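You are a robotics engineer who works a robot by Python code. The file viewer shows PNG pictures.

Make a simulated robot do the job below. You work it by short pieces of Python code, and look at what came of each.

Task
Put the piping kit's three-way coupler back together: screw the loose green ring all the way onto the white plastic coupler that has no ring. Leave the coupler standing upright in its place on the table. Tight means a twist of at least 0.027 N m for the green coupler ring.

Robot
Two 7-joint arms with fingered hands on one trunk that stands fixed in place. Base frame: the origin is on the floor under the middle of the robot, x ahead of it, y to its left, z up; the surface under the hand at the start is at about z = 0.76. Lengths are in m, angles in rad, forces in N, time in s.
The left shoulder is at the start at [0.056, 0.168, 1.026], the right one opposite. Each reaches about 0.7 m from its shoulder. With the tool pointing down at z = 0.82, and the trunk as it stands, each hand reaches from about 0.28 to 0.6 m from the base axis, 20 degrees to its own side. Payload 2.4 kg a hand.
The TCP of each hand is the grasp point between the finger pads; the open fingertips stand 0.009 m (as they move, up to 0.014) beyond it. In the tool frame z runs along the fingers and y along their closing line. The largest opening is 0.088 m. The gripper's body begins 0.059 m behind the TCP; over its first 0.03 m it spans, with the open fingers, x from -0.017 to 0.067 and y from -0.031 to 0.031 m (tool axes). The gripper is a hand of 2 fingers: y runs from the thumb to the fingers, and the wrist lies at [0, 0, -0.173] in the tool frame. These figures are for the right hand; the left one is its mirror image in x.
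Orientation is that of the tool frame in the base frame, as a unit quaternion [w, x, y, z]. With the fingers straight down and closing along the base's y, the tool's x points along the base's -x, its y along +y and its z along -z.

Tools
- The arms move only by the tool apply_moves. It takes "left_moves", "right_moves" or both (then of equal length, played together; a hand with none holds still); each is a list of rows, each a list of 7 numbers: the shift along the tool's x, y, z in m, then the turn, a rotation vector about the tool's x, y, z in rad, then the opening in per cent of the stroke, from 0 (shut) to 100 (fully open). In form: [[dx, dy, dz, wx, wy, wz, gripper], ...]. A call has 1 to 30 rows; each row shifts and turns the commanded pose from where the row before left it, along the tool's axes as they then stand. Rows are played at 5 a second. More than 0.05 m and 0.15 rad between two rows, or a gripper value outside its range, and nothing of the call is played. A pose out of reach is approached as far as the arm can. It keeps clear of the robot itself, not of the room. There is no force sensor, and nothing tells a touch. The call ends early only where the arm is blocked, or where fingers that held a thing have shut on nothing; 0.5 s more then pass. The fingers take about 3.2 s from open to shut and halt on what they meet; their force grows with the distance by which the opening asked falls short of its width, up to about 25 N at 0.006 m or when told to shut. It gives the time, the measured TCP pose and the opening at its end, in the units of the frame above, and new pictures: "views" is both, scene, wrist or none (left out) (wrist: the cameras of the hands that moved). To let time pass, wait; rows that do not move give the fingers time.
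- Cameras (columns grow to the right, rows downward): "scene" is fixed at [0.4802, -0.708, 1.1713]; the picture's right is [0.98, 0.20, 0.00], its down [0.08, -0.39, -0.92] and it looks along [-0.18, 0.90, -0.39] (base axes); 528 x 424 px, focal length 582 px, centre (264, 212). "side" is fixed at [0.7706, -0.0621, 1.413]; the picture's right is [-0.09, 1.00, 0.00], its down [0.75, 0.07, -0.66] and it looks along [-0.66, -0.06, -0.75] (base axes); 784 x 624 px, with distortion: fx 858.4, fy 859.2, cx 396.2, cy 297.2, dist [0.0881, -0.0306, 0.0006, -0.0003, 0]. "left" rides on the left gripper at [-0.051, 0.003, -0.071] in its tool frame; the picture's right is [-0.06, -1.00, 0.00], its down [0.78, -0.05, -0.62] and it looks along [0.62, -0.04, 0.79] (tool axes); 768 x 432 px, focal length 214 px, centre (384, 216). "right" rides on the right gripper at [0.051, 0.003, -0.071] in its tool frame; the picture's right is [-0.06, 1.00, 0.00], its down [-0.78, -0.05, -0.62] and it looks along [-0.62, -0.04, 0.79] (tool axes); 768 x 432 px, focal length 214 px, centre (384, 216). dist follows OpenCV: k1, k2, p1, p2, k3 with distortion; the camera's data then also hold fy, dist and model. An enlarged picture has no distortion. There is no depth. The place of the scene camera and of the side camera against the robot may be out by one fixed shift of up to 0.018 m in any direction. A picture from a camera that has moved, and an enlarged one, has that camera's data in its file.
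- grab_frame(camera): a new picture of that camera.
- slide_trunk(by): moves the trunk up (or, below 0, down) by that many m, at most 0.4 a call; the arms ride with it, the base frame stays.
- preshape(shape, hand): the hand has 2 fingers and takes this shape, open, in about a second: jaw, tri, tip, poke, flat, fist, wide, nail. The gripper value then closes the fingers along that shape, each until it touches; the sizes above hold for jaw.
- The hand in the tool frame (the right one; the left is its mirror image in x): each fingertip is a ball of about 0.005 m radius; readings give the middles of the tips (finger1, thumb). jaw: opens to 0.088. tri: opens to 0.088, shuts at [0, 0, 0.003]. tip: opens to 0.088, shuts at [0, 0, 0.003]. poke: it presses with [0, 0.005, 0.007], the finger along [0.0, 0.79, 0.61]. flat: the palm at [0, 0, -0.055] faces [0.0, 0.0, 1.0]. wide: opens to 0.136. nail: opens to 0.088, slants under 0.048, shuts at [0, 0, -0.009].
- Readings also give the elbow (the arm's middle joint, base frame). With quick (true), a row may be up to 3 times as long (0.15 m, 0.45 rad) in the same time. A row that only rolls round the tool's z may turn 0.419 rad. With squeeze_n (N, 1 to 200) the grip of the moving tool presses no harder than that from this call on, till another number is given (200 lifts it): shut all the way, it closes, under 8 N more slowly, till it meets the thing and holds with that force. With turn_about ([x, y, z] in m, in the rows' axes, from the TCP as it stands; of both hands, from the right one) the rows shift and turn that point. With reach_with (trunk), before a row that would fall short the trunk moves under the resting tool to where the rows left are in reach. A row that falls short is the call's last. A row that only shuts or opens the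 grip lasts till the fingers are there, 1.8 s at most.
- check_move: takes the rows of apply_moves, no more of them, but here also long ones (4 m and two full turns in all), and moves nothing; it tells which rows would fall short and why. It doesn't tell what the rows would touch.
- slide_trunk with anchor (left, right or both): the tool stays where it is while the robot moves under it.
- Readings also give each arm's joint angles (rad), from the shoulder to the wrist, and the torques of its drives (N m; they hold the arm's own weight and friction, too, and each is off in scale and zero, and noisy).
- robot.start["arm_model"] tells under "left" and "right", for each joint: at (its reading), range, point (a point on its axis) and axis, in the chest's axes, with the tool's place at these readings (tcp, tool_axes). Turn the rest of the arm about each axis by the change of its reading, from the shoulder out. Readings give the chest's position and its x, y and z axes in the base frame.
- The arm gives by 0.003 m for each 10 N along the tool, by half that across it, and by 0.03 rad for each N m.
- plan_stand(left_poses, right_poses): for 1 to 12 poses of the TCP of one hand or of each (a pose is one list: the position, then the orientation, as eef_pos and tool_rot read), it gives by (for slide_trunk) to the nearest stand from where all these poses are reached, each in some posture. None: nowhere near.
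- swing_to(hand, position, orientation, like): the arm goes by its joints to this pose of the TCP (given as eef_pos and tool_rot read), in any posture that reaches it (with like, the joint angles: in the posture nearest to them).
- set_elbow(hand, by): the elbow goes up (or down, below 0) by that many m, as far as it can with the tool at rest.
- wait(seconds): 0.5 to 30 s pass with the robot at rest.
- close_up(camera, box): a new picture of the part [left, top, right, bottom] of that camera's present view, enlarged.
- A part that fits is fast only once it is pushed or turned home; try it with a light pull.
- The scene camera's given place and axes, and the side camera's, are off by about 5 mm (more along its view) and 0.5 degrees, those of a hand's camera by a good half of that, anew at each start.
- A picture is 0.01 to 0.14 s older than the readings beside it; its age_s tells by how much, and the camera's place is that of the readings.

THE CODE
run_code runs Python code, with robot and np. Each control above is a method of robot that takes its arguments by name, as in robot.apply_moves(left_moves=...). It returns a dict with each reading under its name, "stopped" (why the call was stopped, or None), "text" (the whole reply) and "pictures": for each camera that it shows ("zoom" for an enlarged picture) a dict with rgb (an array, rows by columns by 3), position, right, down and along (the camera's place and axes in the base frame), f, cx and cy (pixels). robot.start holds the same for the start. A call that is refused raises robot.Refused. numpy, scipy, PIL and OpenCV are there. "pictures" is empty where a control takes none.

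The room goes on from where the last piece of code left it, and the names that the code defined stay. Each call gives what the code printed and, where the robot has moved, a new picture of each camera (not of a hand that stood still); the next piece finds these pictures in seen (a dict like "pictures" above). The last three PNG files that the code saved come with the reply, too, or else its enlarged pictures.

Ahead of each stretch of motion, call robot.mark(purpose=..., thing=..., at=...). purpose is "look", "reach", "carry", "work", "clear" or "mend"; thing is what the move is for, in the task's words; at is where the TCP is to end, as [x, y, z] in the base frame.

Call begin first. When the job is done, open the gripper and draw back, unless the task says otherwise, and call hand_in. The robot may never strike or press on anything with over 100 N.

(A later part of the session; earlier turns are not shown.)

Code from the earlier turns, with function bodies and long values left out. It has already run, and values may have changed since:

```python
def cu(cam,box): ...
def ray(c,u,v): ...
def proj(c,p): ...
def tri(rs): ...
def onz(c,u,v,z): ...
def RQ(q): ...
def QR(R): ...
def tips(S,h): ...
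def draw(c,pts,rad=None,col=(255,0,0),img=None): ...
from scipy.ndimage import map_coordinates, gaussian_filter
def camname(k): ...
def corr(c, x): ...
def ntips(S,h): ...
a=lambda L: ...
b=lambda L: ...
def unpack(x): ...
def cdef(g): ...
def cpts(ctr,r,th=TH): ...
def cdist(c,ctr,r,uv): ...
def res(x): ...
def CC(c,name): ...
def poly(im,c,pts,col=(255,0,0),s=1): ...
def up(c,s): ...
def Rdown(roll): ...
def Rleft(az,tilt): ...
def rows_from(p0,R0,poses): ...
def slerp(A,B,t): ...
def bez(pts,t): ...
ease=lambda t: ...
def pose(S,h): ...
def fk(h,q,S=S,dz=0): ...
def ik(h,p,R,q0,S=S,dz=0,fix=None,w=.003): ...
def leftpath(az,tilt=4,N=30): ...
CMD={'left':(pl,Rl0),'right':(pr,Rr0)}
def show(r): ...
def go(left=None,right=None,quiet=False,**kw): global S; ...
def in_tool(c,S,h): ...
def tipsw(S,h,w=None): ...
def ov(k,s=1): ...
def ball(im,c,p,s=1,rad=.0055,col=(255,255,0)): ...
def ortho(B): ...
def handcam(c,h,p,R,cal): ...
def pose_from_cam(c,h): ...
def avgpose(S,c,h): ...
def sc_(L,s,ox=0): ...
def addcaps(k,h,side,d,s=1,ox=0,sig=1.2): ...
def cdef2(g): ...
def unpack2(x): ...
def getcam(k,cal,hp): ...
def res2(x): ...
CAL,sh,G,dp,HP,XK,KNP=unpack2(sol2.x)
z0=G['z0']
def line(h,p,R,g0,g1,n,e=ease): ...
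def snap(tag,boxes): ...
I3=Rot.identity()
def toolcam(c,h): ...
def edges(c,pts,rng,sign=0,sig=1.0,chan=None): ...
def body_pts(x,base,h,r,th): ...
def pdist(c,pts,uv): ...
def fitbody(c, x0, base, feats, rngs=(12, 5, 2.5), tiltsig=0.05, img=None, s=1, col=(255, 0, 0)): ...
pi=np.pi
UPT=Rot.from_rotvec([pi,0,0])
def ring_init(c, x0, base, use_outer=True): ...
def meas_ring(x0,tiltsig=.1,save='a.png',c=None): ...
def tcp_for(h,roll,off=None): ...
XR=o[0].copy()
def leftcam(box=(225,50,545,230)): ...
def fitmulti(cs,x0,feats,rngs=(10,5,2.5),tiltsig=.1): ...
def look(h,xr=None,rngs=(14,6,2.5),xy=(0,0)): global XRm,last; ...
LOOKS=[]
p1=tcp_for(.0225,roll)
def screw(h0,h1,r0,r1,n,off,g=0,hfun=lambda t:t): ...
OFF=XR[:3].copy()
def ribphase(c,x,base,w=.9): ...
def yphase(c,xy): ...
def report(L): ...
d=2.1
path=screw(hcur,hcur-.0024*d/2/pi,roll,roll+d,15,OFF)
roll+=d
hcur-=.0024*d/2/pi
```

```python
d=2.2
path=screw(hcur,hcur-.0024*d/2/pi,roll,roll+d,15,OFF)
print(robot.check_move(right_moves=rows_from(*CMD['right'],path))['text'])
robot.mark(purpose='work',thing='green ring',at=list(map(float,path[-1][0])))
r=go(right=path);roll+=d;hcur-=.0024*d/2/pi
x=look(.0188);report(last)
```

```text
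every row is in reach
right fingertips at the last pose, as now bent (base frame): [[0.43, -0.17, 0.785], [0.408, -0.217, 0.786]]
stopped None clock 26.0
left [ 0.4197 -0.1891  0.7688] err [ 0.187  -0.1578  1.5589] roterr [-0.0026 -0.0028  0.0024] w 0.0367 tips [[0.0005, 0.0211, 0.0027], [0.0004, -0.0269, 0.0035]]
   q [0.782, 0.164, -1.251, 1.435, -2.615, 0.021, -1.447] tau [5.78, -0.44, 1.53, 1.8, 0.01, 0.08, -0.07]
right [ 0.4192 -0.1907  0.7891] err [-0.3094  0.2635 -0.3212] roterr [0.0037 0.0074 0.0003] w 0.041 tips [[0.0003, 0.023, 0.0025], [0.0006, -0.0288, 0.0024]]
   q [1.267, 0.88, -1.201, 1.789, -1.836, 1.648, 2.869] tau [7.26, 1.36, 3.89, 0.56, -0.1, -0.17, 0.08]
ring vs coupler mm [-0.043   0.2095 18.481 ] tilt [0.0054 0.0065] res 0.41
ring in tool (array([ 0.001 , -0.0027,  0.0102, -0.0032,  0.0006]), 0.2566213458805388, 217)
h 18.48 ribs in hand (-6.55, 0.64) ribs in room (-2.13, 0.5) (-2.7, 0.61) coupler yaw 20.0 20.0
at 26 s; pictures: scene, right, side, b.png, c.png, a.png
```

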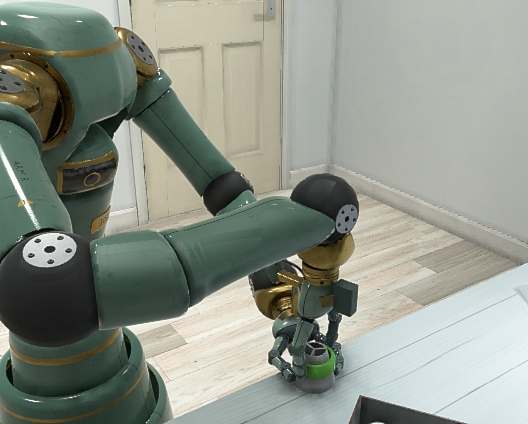

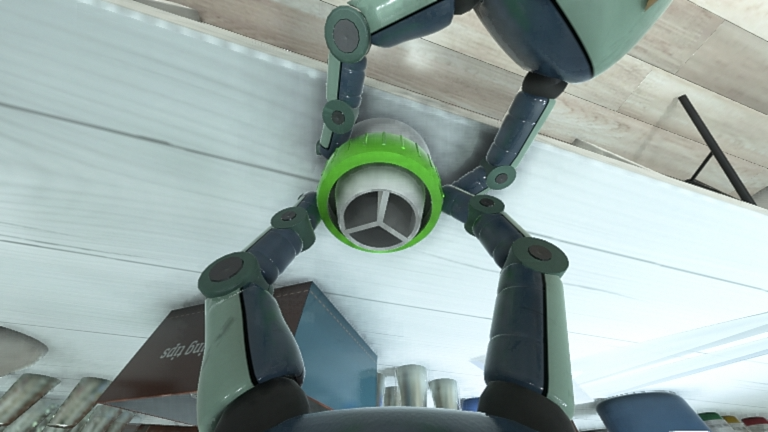

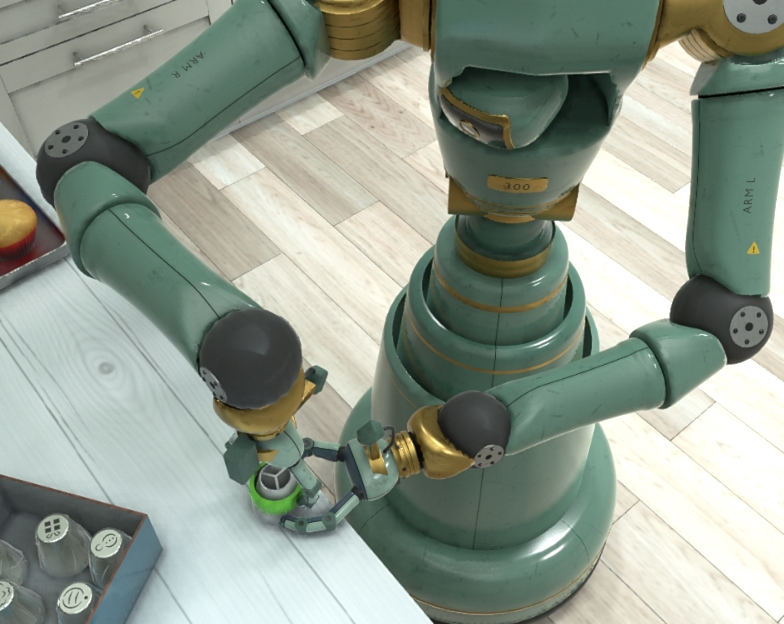

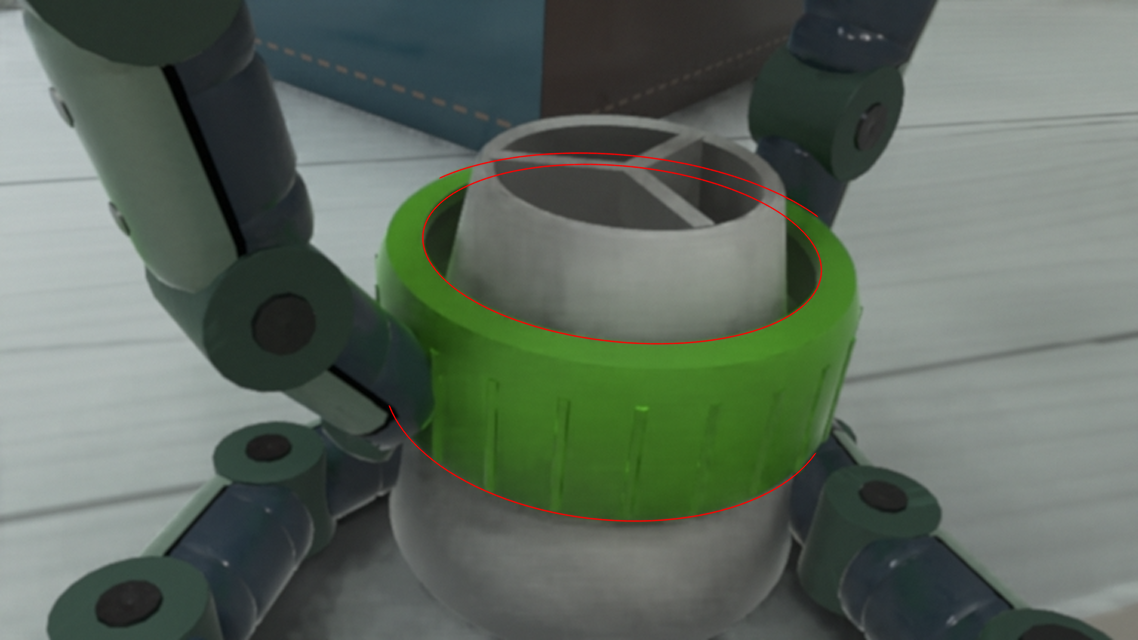

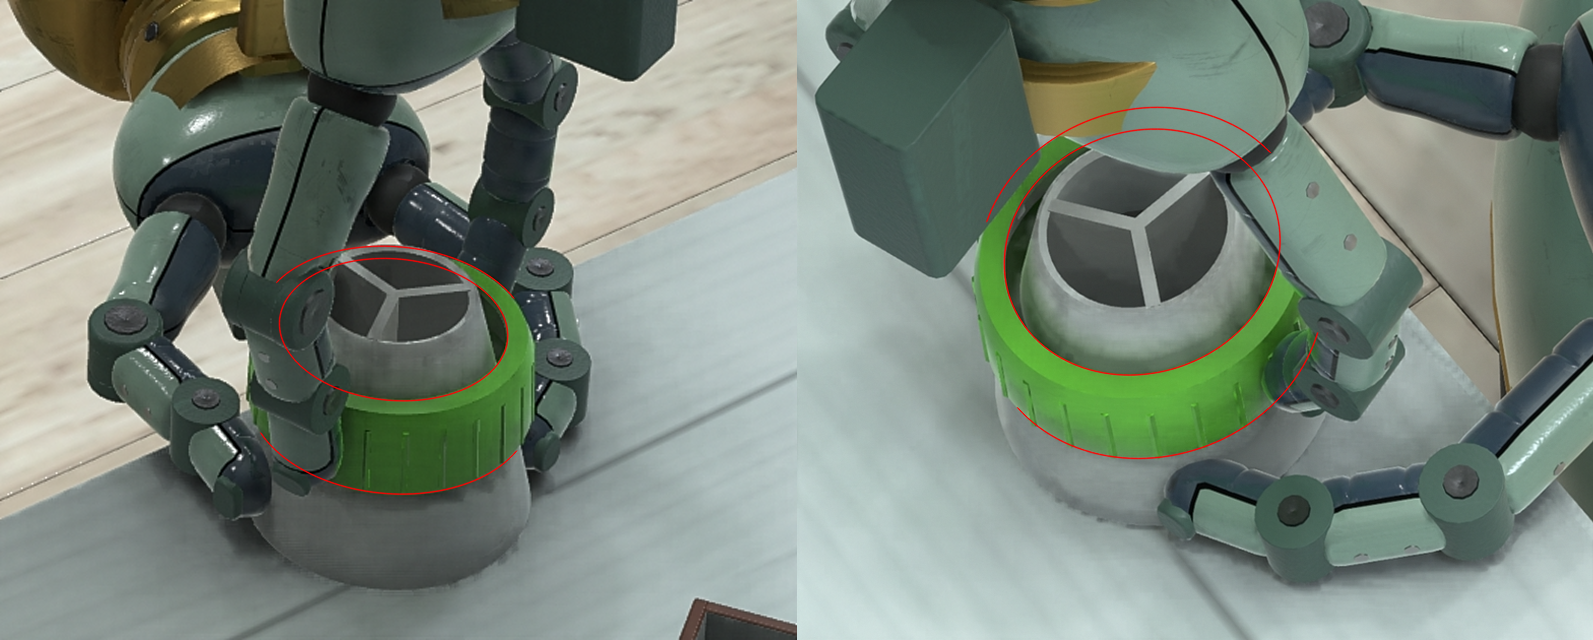

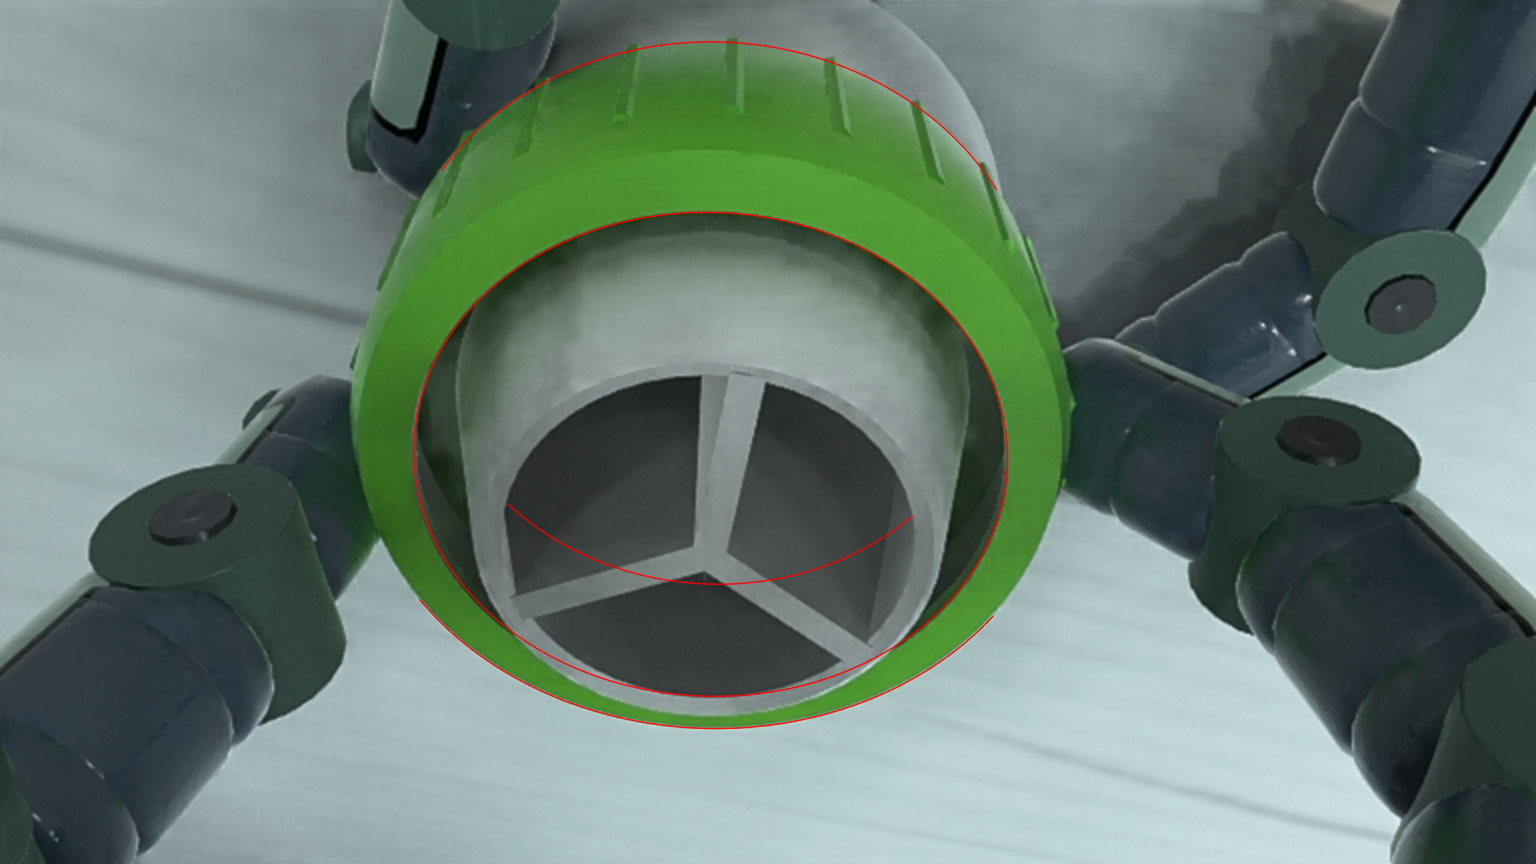

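```python
p0=CMD['right'][0];rn=-5.25
OFF=np.array([.0005,-.0027,.0108]);hcur=.0185
p1=tcp_for(hcur+.0003,rn,OFF)
path=[(p0,Rdown(roll),66)]+[(p0,Rdown(roll+(rn+.1-roll)*i/14),66) for i in range(1,15)]+[(p1,Rdown(rn),62)]
rows=rows_from(*CMD['right'],path);print(np.array(rows)[[0,1,2,-2,-1]])
_rf=rows_from
def rows_from(p0,R0,poses): return [[round(v,7)+0.0 for v in row] for row in _rf(p0,R0,poses)]
t_=robot.check_move(right_moves=rows_from(*CMD['right'],path))['text'];print(t_);assert t_.startswith('every')
robot.mark(purpose='reach',thing='green ring',at=list(map(float,p1)))
r=go(right=path);roll=rn
x=look(.0185,xr=np.r_[OFF,0,0]);report(last)
```

```text
[[ 0.      0.      0.      0.      0.      0.     66.    ]
 [ 0.      0.      0.      0.      0.     -0.4    66.    ]
 [ 0.      0.      0.      0.      0.     -0.4    66.    ]
 [ 0.      0.      0.      0.      0.     -0.4    66.    ]
 [-0.0014  0.0004 -0.0004  0.      0.     -0.1    62.    ]]
every row is in reach
right fingertips at the last pose, as now bent (base frame): [[0.441, -0.18, 0.786], [0.396, -0.207, 0.786]]
stopped None clock 30.5
left [ 0.4195 -0.1891  0.7688] err [-0.013  -0.1578  1.5589] roterr [-0.003  -0.0008  0.0005] w 0.0367 tips [[0.0005, 0.0211, 0.0027], [0.0004, -0.0269, 0.0035]]
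   q [0.78, 0.166, -1.248, 1.443, -2.616, 0.028, -1.449] tau [5.8, -0.78, 1.55, 1.39, 0.01, 0.07, -0.05]
right [ 0.4205 -0.1921  0.7904] err [ 0.0248 -0.0532  0.5725] roterr [ 0.0017 -0.001   0.0048] w 0.0521 tips [[-0.0001, 0.0301, 0.0045], [-0.0005, -0.0315, 0.0037]]
   q [1.499, 0.916, -1.508, 1.798, -1.724, 1.494, -2.801] tau [7.79, 1.16, 3.97, 0.51, 0.0, 0.02, 0.09]
ring vs coupler mm [-0.2544  0.3522 18.5346] tilt [0.0064 0.0022] res 0.45
ring in tool (array([ 0.0008, -0.0027,  0.0101, -0.0011, -0.0044]), 0.2168997338958757, 218)
h 18.53 ribs in hand (-3.24, 0.6) ribs in room (-2.46, 0.62) (-2.66, 0.65) coupler yaw 20.5 23.0
at 30 s; pictures: scene, right, side, b.png, c.png, a.png
```

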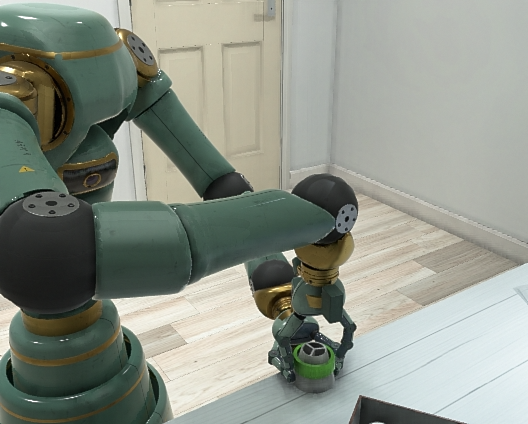

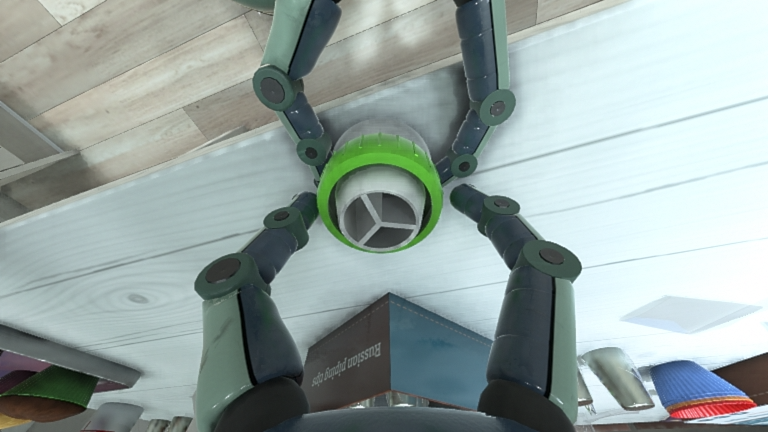

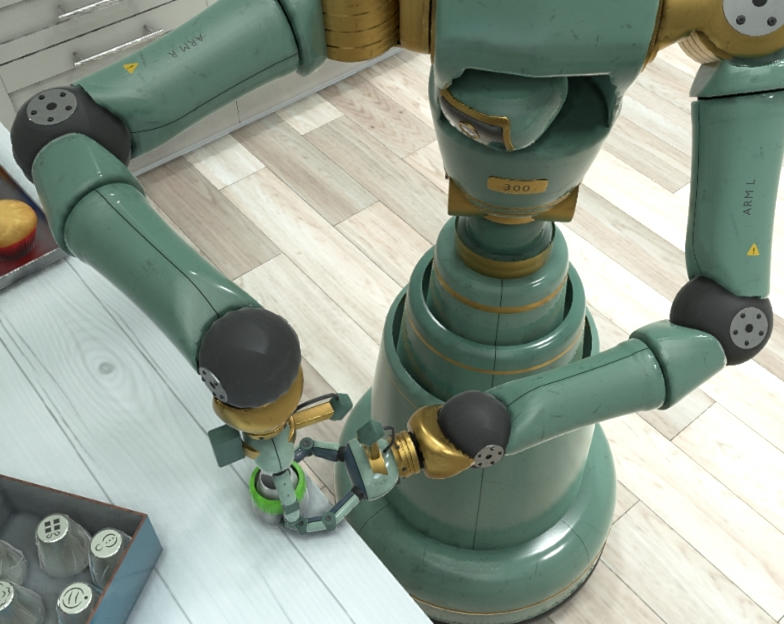

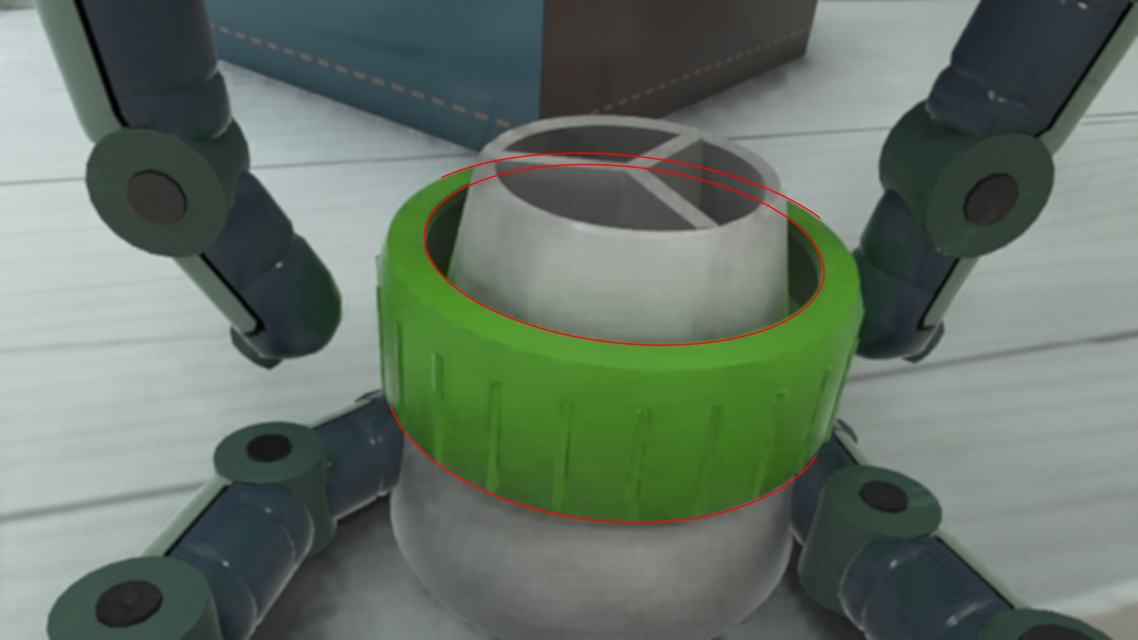

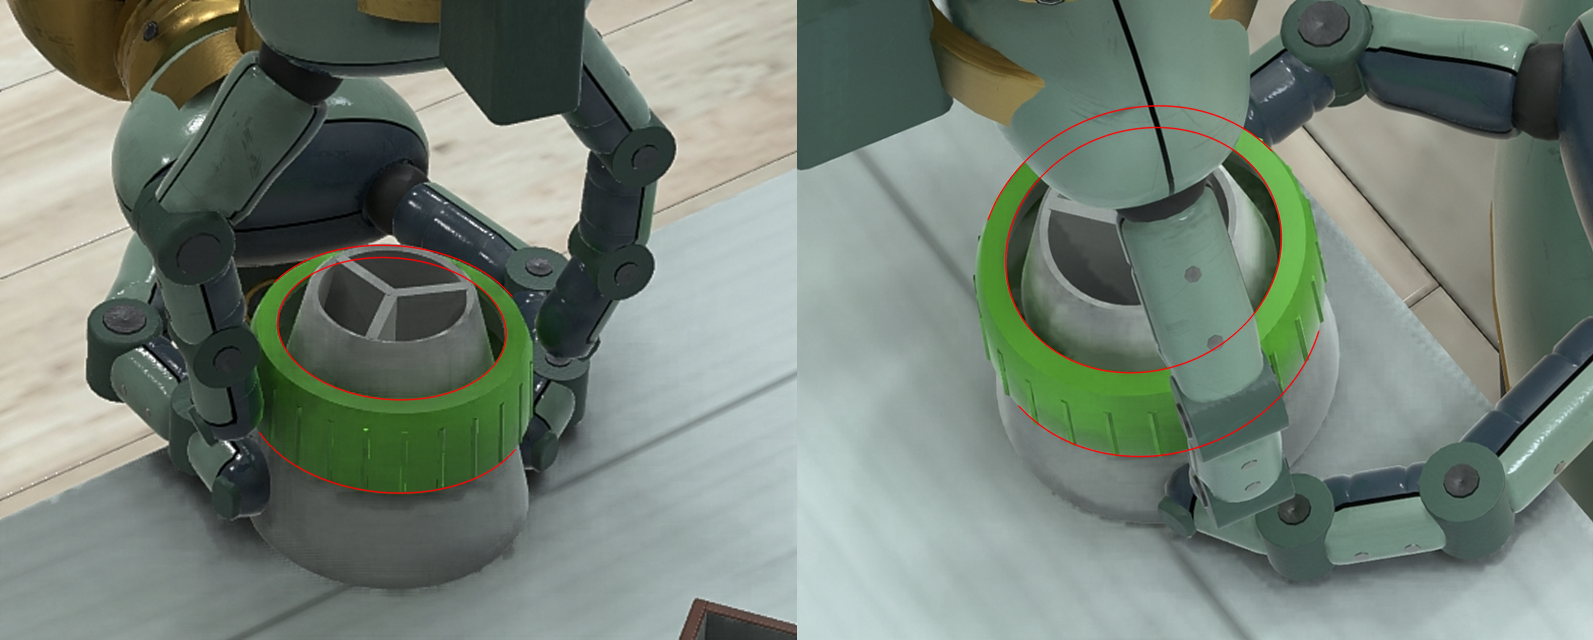

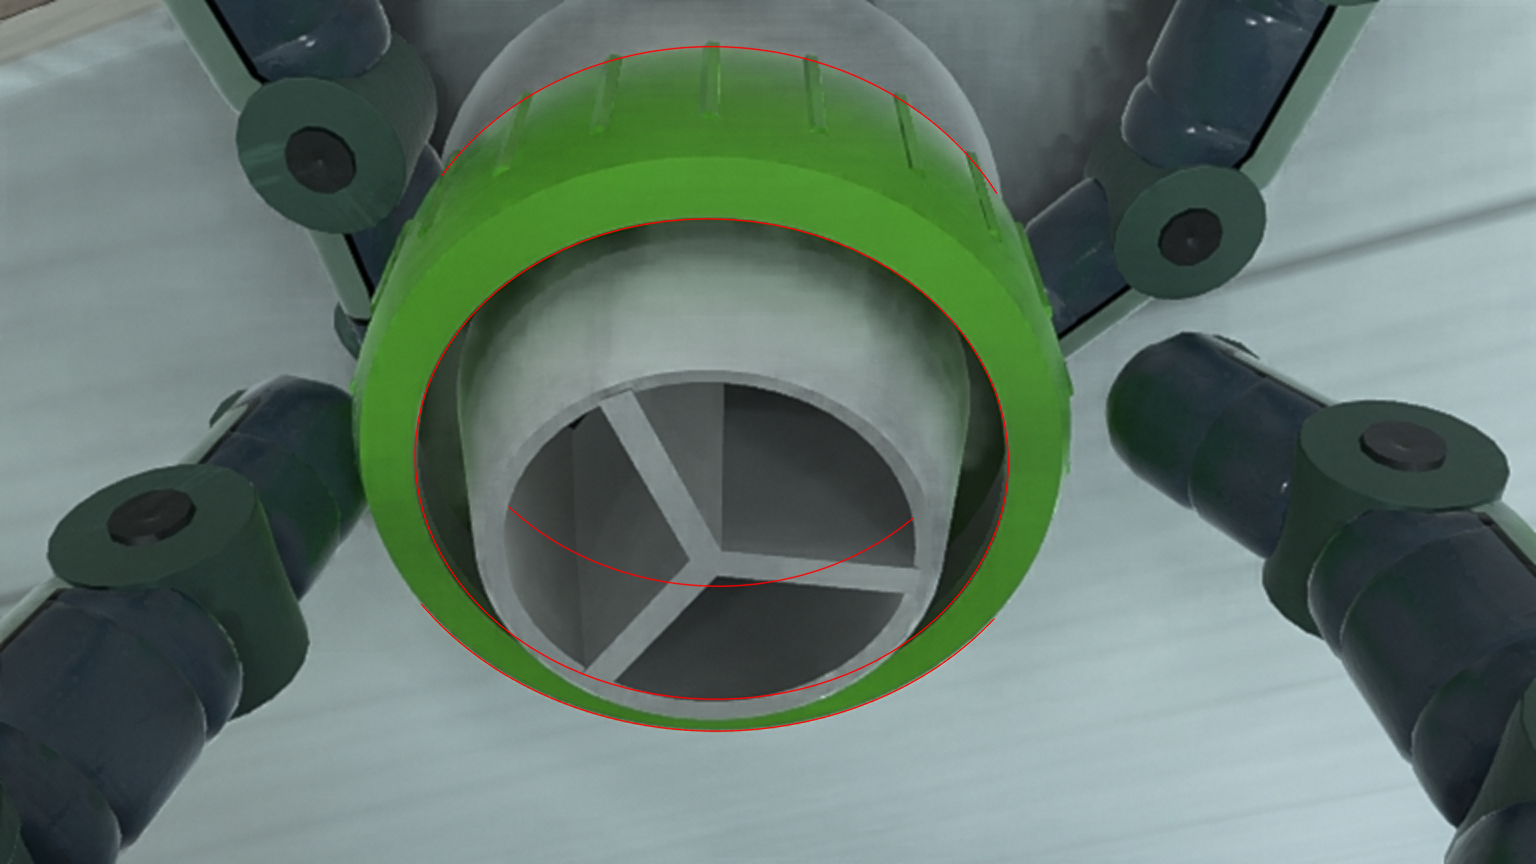

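```python
PITCH=.003
hcur=.0188
robot.mark(purpose='work',thing='green ring',at=list(map(float,tcp_for(hcur-PITCH*2.75/2/pi,roll+2.75,OFF))))
r=go(right=[(*CMD['right'],0)],squeeze_n=4)
x=look(.0185,xr=np.r_[OFF,0,0]);report(last)
def turn(d,n=None):
    global roll,hcur
    n=n or int(np.ceil(d/.148))
    path=screw(hcur,hcur-PITCH*d/2/pi,roll,roll+d,n,OFF)
    robot.mark(purpose='work',thing='green ring',at=list(map(float,path[-1][0])))
    r=go(right=path);roll+=d;hcur-=PITCH*d/2/pi
    look(last['x'][2]-z0-PITCH*d/2/pi*.8,xr=last['xr']);report(last)
turn(2.75)
```

```text
stopped None clock 31.8
left [ 0.4195 -0.1891  0.7688] err [-0.013  -0.1578  1.5589] roterr [-0.0026 -0.0028  0.0024] w 0.0368 tips [[0.0005, 0.0211, 0.0027], [0.0004, -0.0269, 0.0035]]
   q [0.78, 0.166, -1.248, 1.443, -2.616, 0.028, -1.449] tau [5.85, -0.77, 1.74, 1.41, 0.05, 0.12, -0.05]
right [ 0.4206 -0.192   0.7901] err [0.1248 0.0468 0.2725] roterr [-0.0017  0.001   0.0021] w 0.0402 tips [[0.0005, 0.0232, 0.0027], [0.0007, -0.0289, 0.0033]]
   q [1.499, 0.916, -1.508, 1.798, -1.724, 1.494, -2.798] tau [7.78, 1.59, 3.97, 0.67, 0.06, 0.11, 0.05]
ring vs coupler mm [-0.3818  0.3531 18.5327] tilt [0.0071 0.0018] res 0.46
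ring in tool (array([ 0.0008, -0.003 ,  0.0098, -0.0011, -0.0038]), 0.24081675918656065, 213)
h 18.53 ribs in hand (-2.92, 0.61) ribs in room (-2.16, 0.61) (-2.68, 0.67) coupler yaw 20.5 22.5
stopped None clock 36.0
left [ 0.4197 -0.1891  0.7688] err [ 0.187  -0.1578  1.5589] roterr [-0.003  -0.0008  0.0005] w 0.037 tips [[-0.0002, 0.02, 0.003], [0.0004, -0.0269, 0.0035]]
   q [0.78, 0.164, -1.251, 1.436, -2.615, 0.021, -1.449] tau [5.33, -1.41, 1.26, 1.81, 0.02, 0.11, -0.08]
right [ 0.4155 -0.1957  0.7871] err [-0.3836 -0.8361 -1.4145] roterr [-0.0013  0.0025  0.005 ] w 0.0401 tips [[0.0001, 0.0216, 0.0034], [0.0007, -0.0289, 0.0033]]
   q [1.393, 0.925, -1.382, 1.815, -1.775, 1.552, -0.059] tau [8.54, 1.22, 3.81, 0.58, -0.21, 0.02, 0.06]
ring vs coupler mm [-0.2621  0.1602 17.1011] tilt [0.0075 0.0063] res 0.34
ring in tool (array([ 0.0004, -0.0032,  0.0096, -0.0006, -0.0033]), 0.2765504752661322, 184)
h 17.1 ribs in hand (-2.96, 0.64) ribs in room (5.09, 0.57) (5.44, 0.58) coupler yaw 21.0 21.0
at 36 s; pictures: scene, right, side, b.png, c.png, a.png
```

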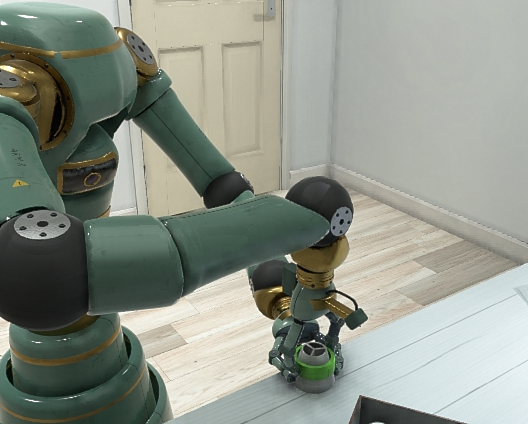

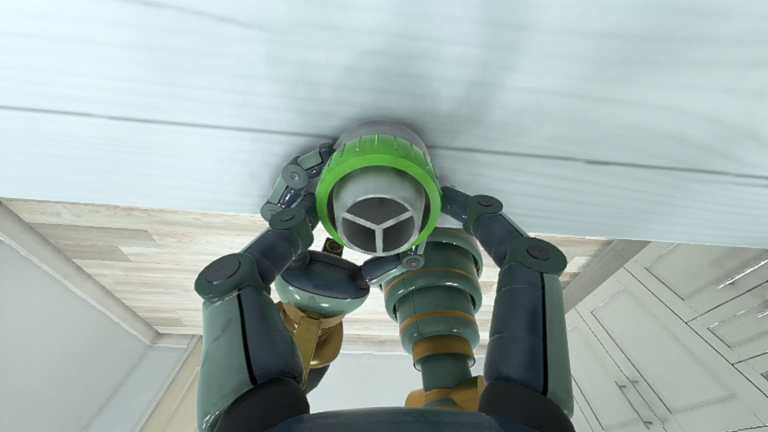

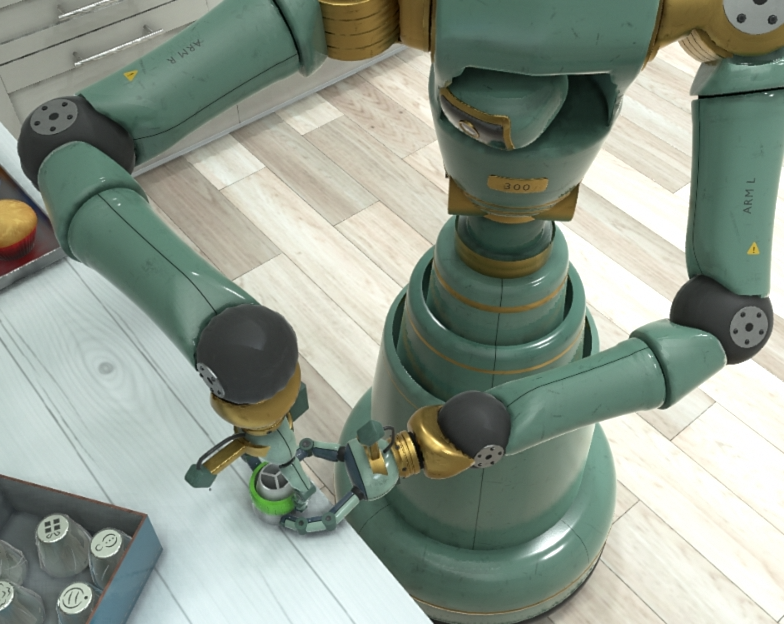

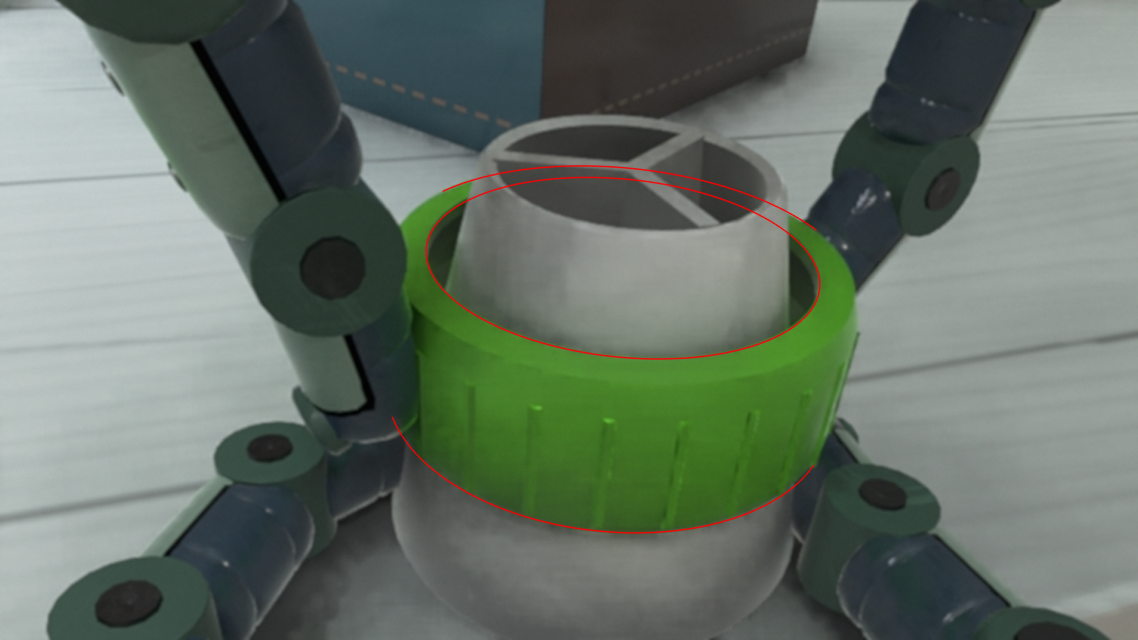

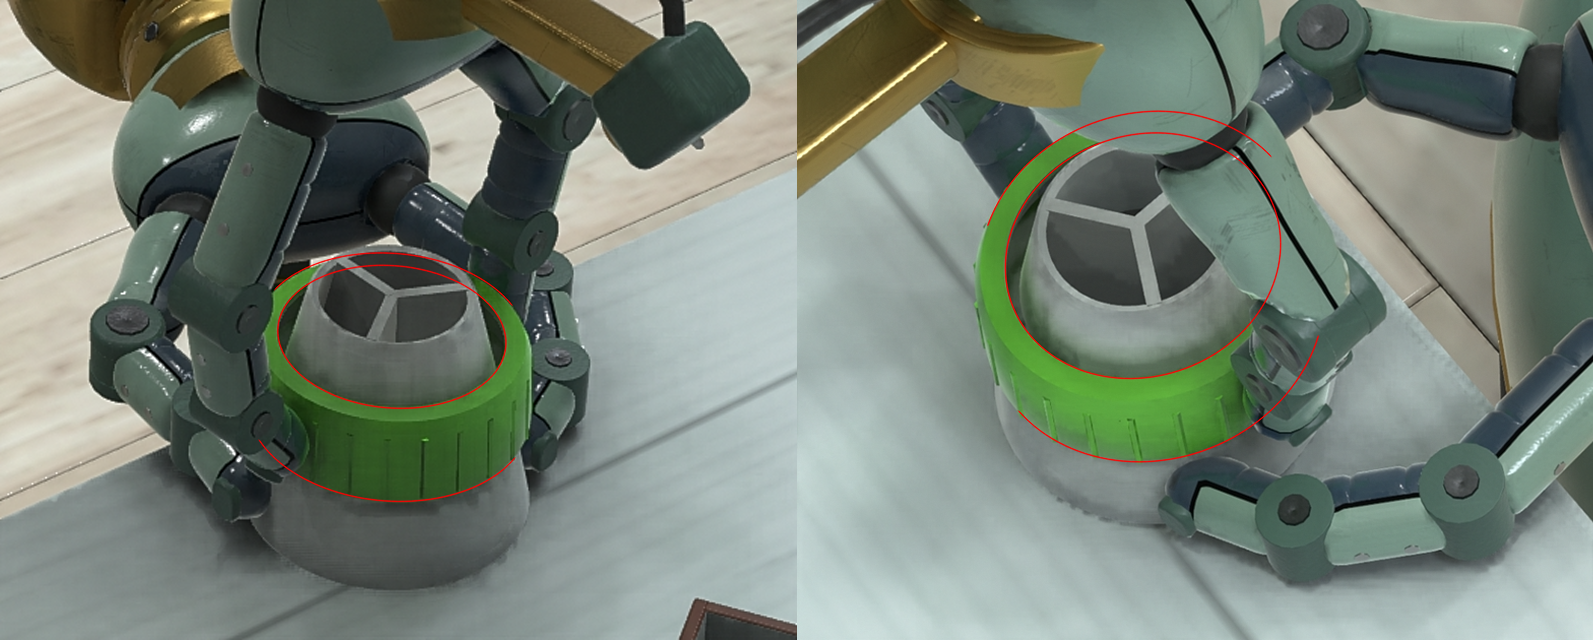

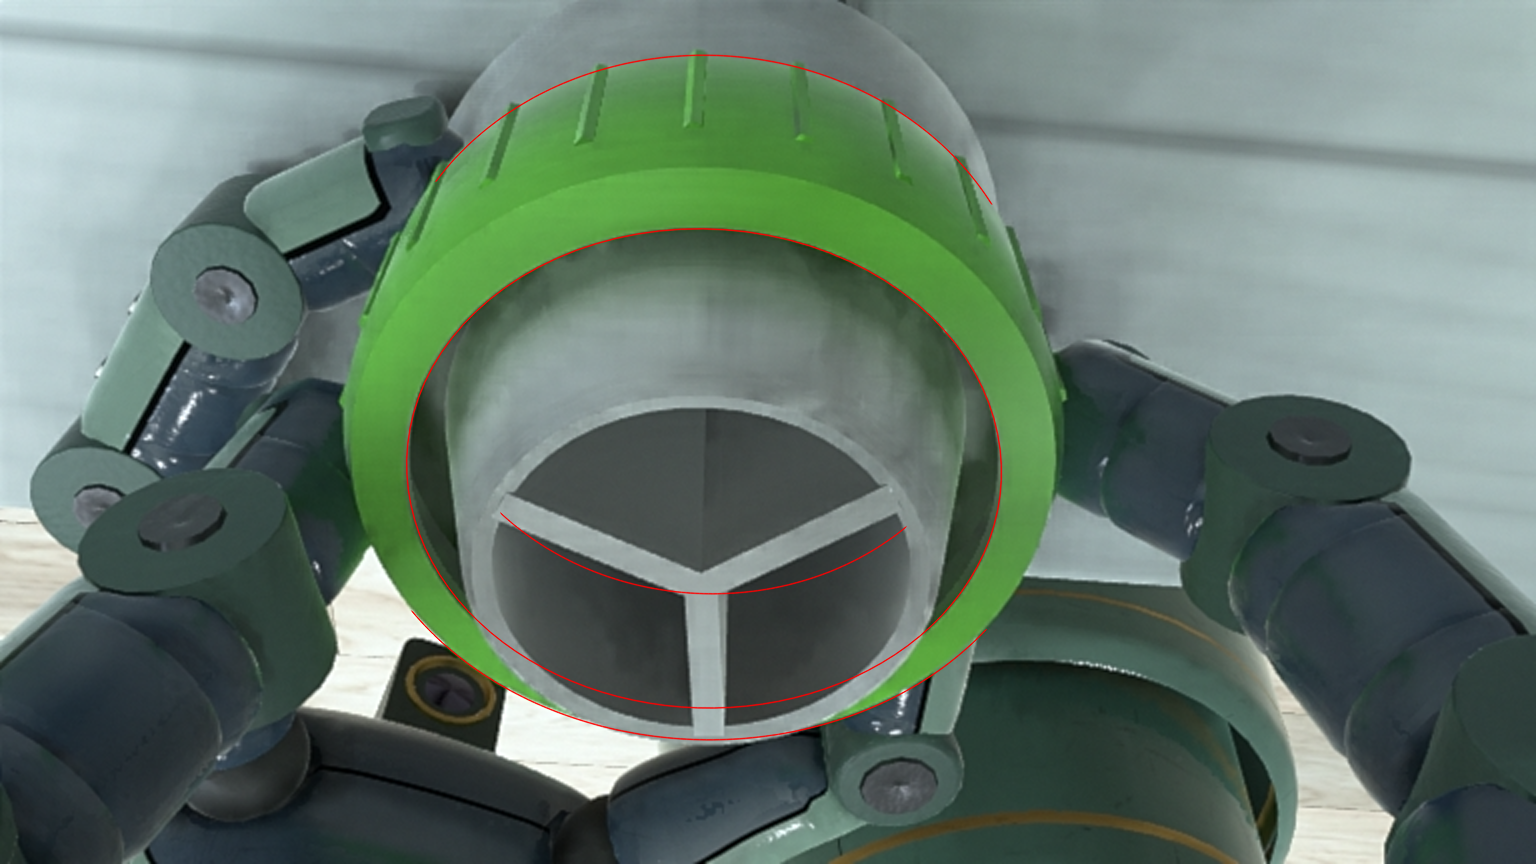

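```python
turn(1.18)
```

```text
stopped None clock 37.9
left [ 0.4195 -0.189   0.7689] err [-0.013  -0.0578  1.6589] roterr [-0.0019 -0.0014 -0.0047] w 0.0365 tips [[0.0, 0.0207, 0.0027], [0.0004, -0.0269, 0.0035]]
   q [0.787, 0.168, -1.257, 1.44, -2.611, 0.021, -1.445] tau [6.07, -1.15, 0.8, 1.62, 0.13, -0.06, 0.0]
right [ 0.4171 -0.1924  0.7865] err [ 1.6914 -0.5544 -1.4511] roterr [0.006  0.0021 0.007 ] w 0.0401 tips [[-0.0005, 0.0237, 0.0029], [0.0007, -0.0289, 0.0033]]
   q [1.36, 0.916, -1.335, 1.817, -1.789, 1.569, 1.119] tau [7.71, 0.94, 4.5, 0.29, -0.13, -0.26, 0.21]
ring vs coupler mm [ 0.1983  0.4373 16.6253] tilt [0.0041 0.0034] res 0.45
ring in tool (array([-0.0003, -0.0026,  0.0095,  0.0051, -0.0074]), 0.24112487809280725, 167)
h 16.63 ribs in hand (6.05, 0.64) ribs in room (6.69, 0.57) (7.41, 0.51) coupler yaw 17.0 18.0
at 38 s; pictures: scene, right, side, b.png, c.png, a.png
```

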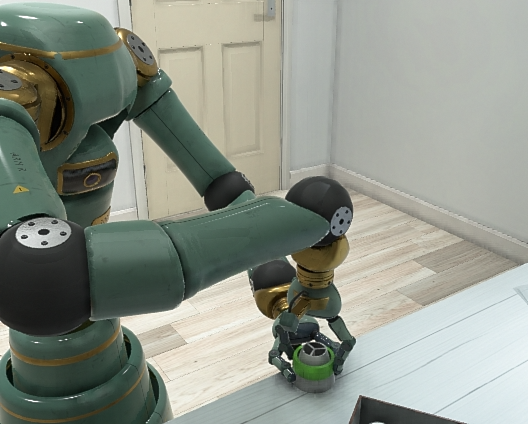

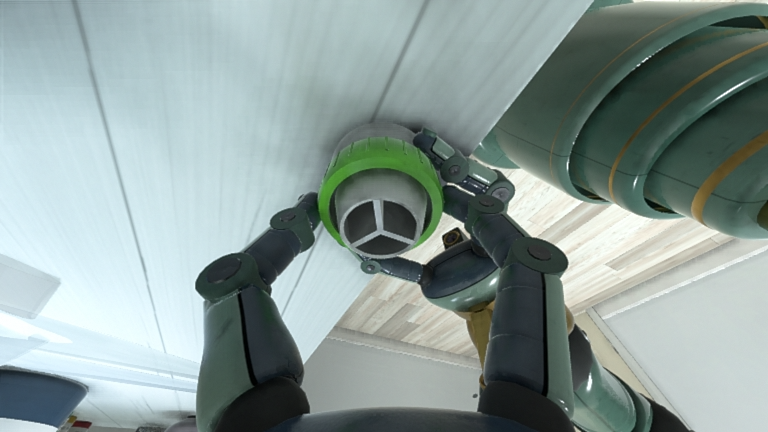

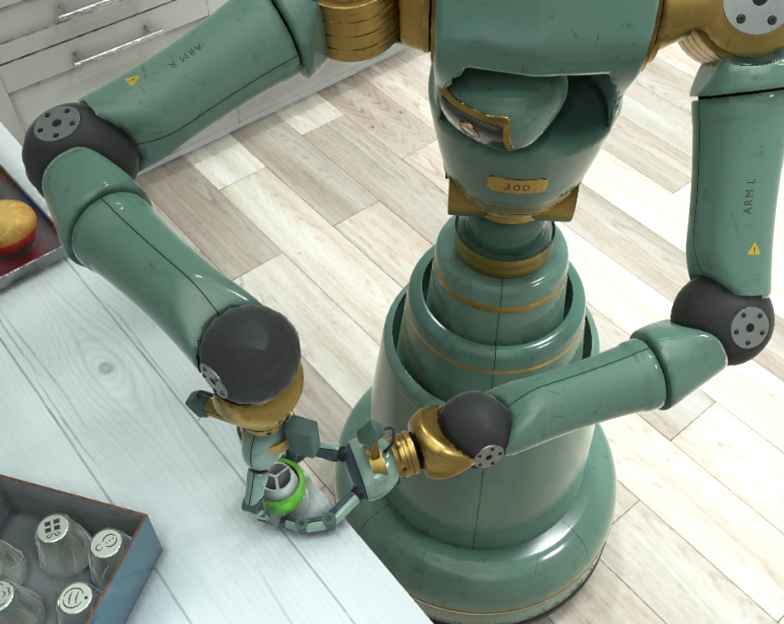

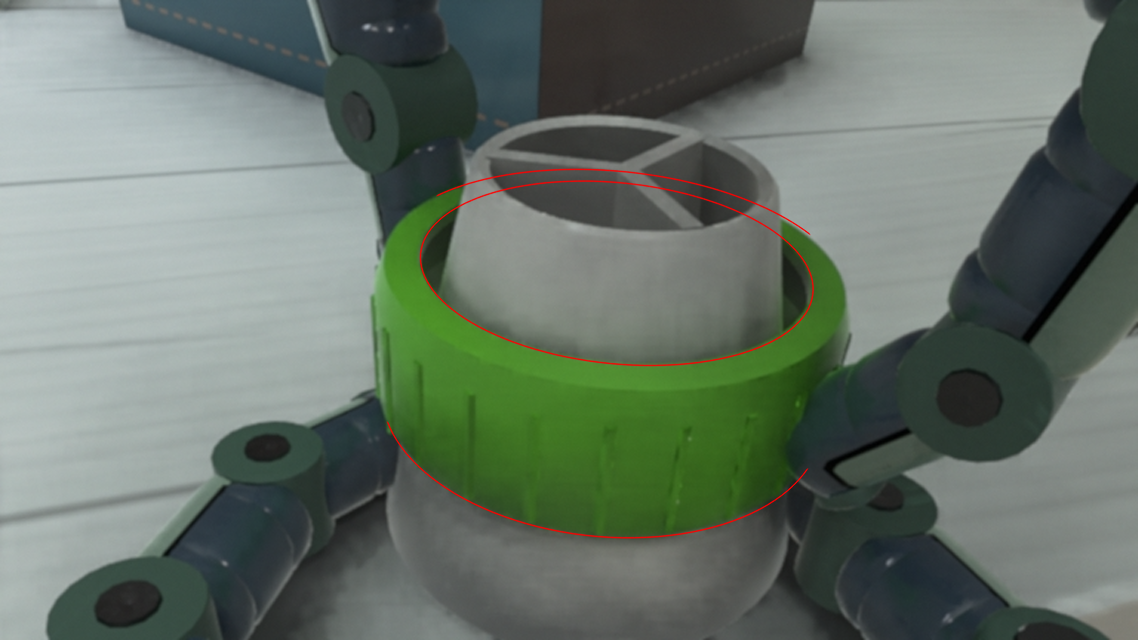

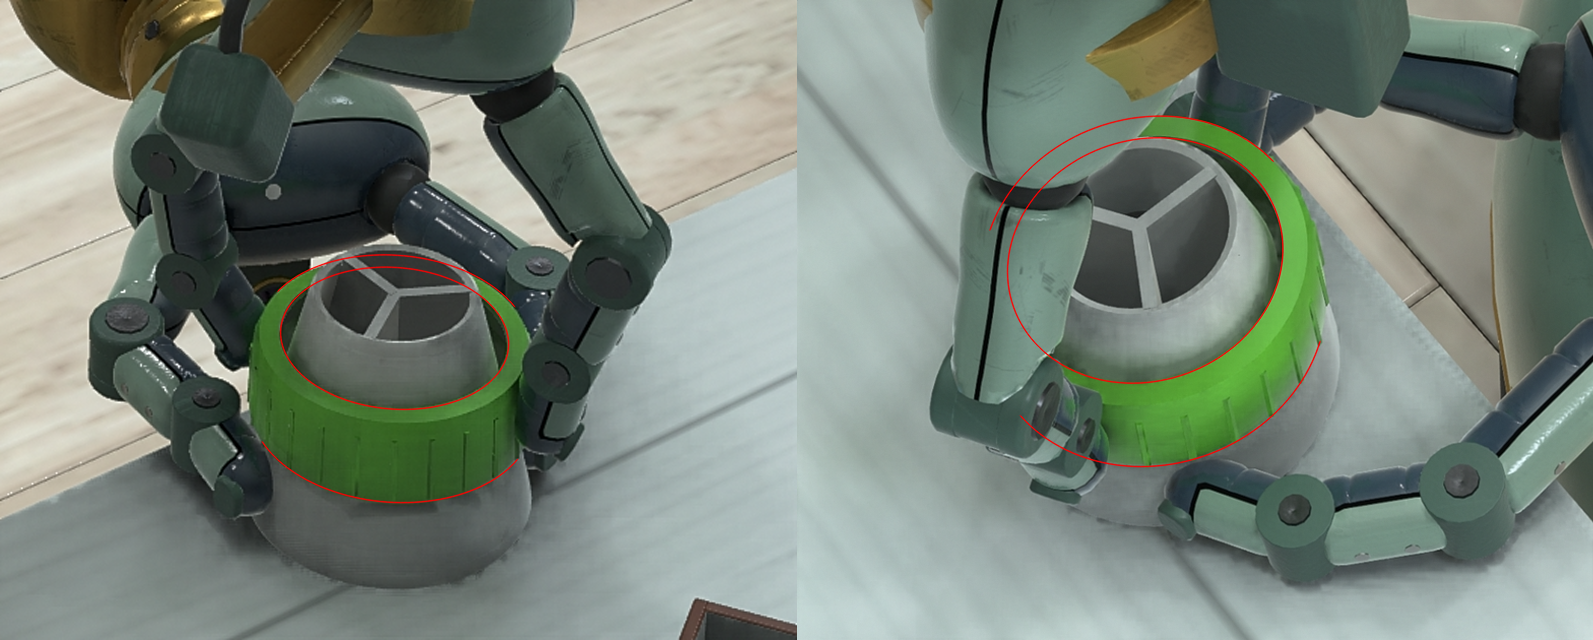

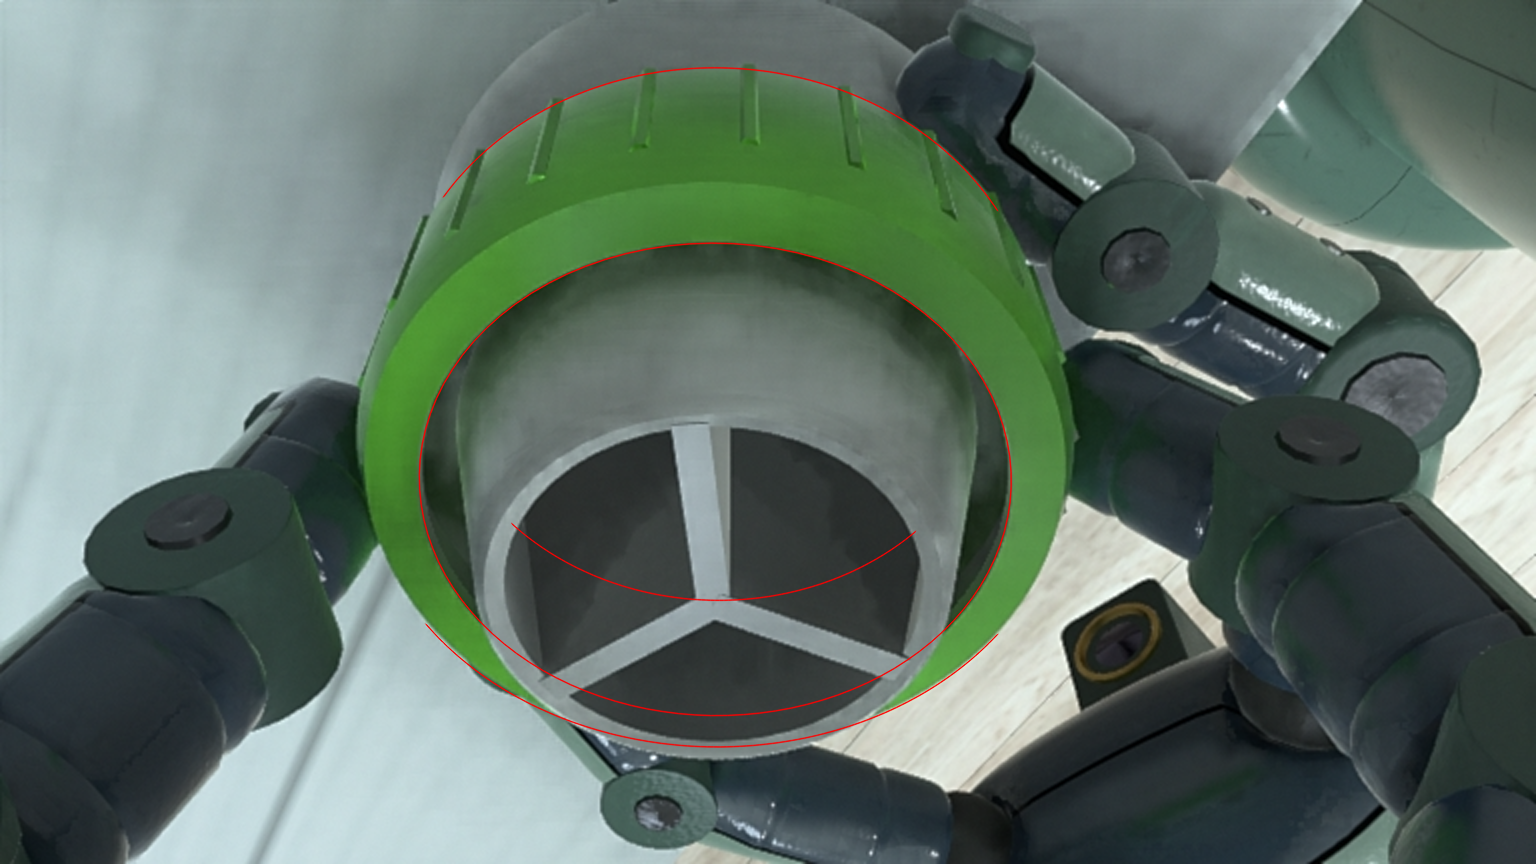

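```python
PITCH=0
turn(.11,2)
```

```text
stopped None clock 38.6
left [ 0.4192 -0.1891  0.7689] err [-0.313  -0.1578  1.6589] roterr [-0.002  -0.0013 -0.007 ] w 0.0365 tips [[0.0, 0.0207, 0.0027], [0.0004, -0.0269, 0.0035]]
   q [0.789, 0.169, -1.26, 1.44, -2.609, 0.019, -1.443] tau [6.61, -0.8, 1.47, 1.42, 0.08, -0.02, -0.04]
right [ 0.4151 -0.1919  0.7865] err [-0.4503 -0.321  -1.4511] roterr [0.0016 0.0011 0.0054] w 0.0404 tips [[-0.0005, 0.0237, 0.0029], [0.0007, -0.0289, 0.0033]]
   q [1.353, 0.913, -1.33, 1.819, -1.796, 1.578, 1.232] tau [6.97, 2.24, 3.79, 0.33, 0.08, -0.08, 0.27]
ring vs coupler mm [ 0.021   0.3178 16.5783] tilt [0.0033 0.    ] res 0.4
ring in tool (array([ 0.0002, -0.0031,  0.0093, -0.0008, -0.0035]), 0.2437708599421593, 175)
h 16.58 ribs in hand (-3.78, 0.58) ribs in room (6.59, 0.63) (5.83, 0.39) coupler yaw 16.0 17.0
at 39 s; pictures: scene, right, side, b.png, c.png, a.png
```

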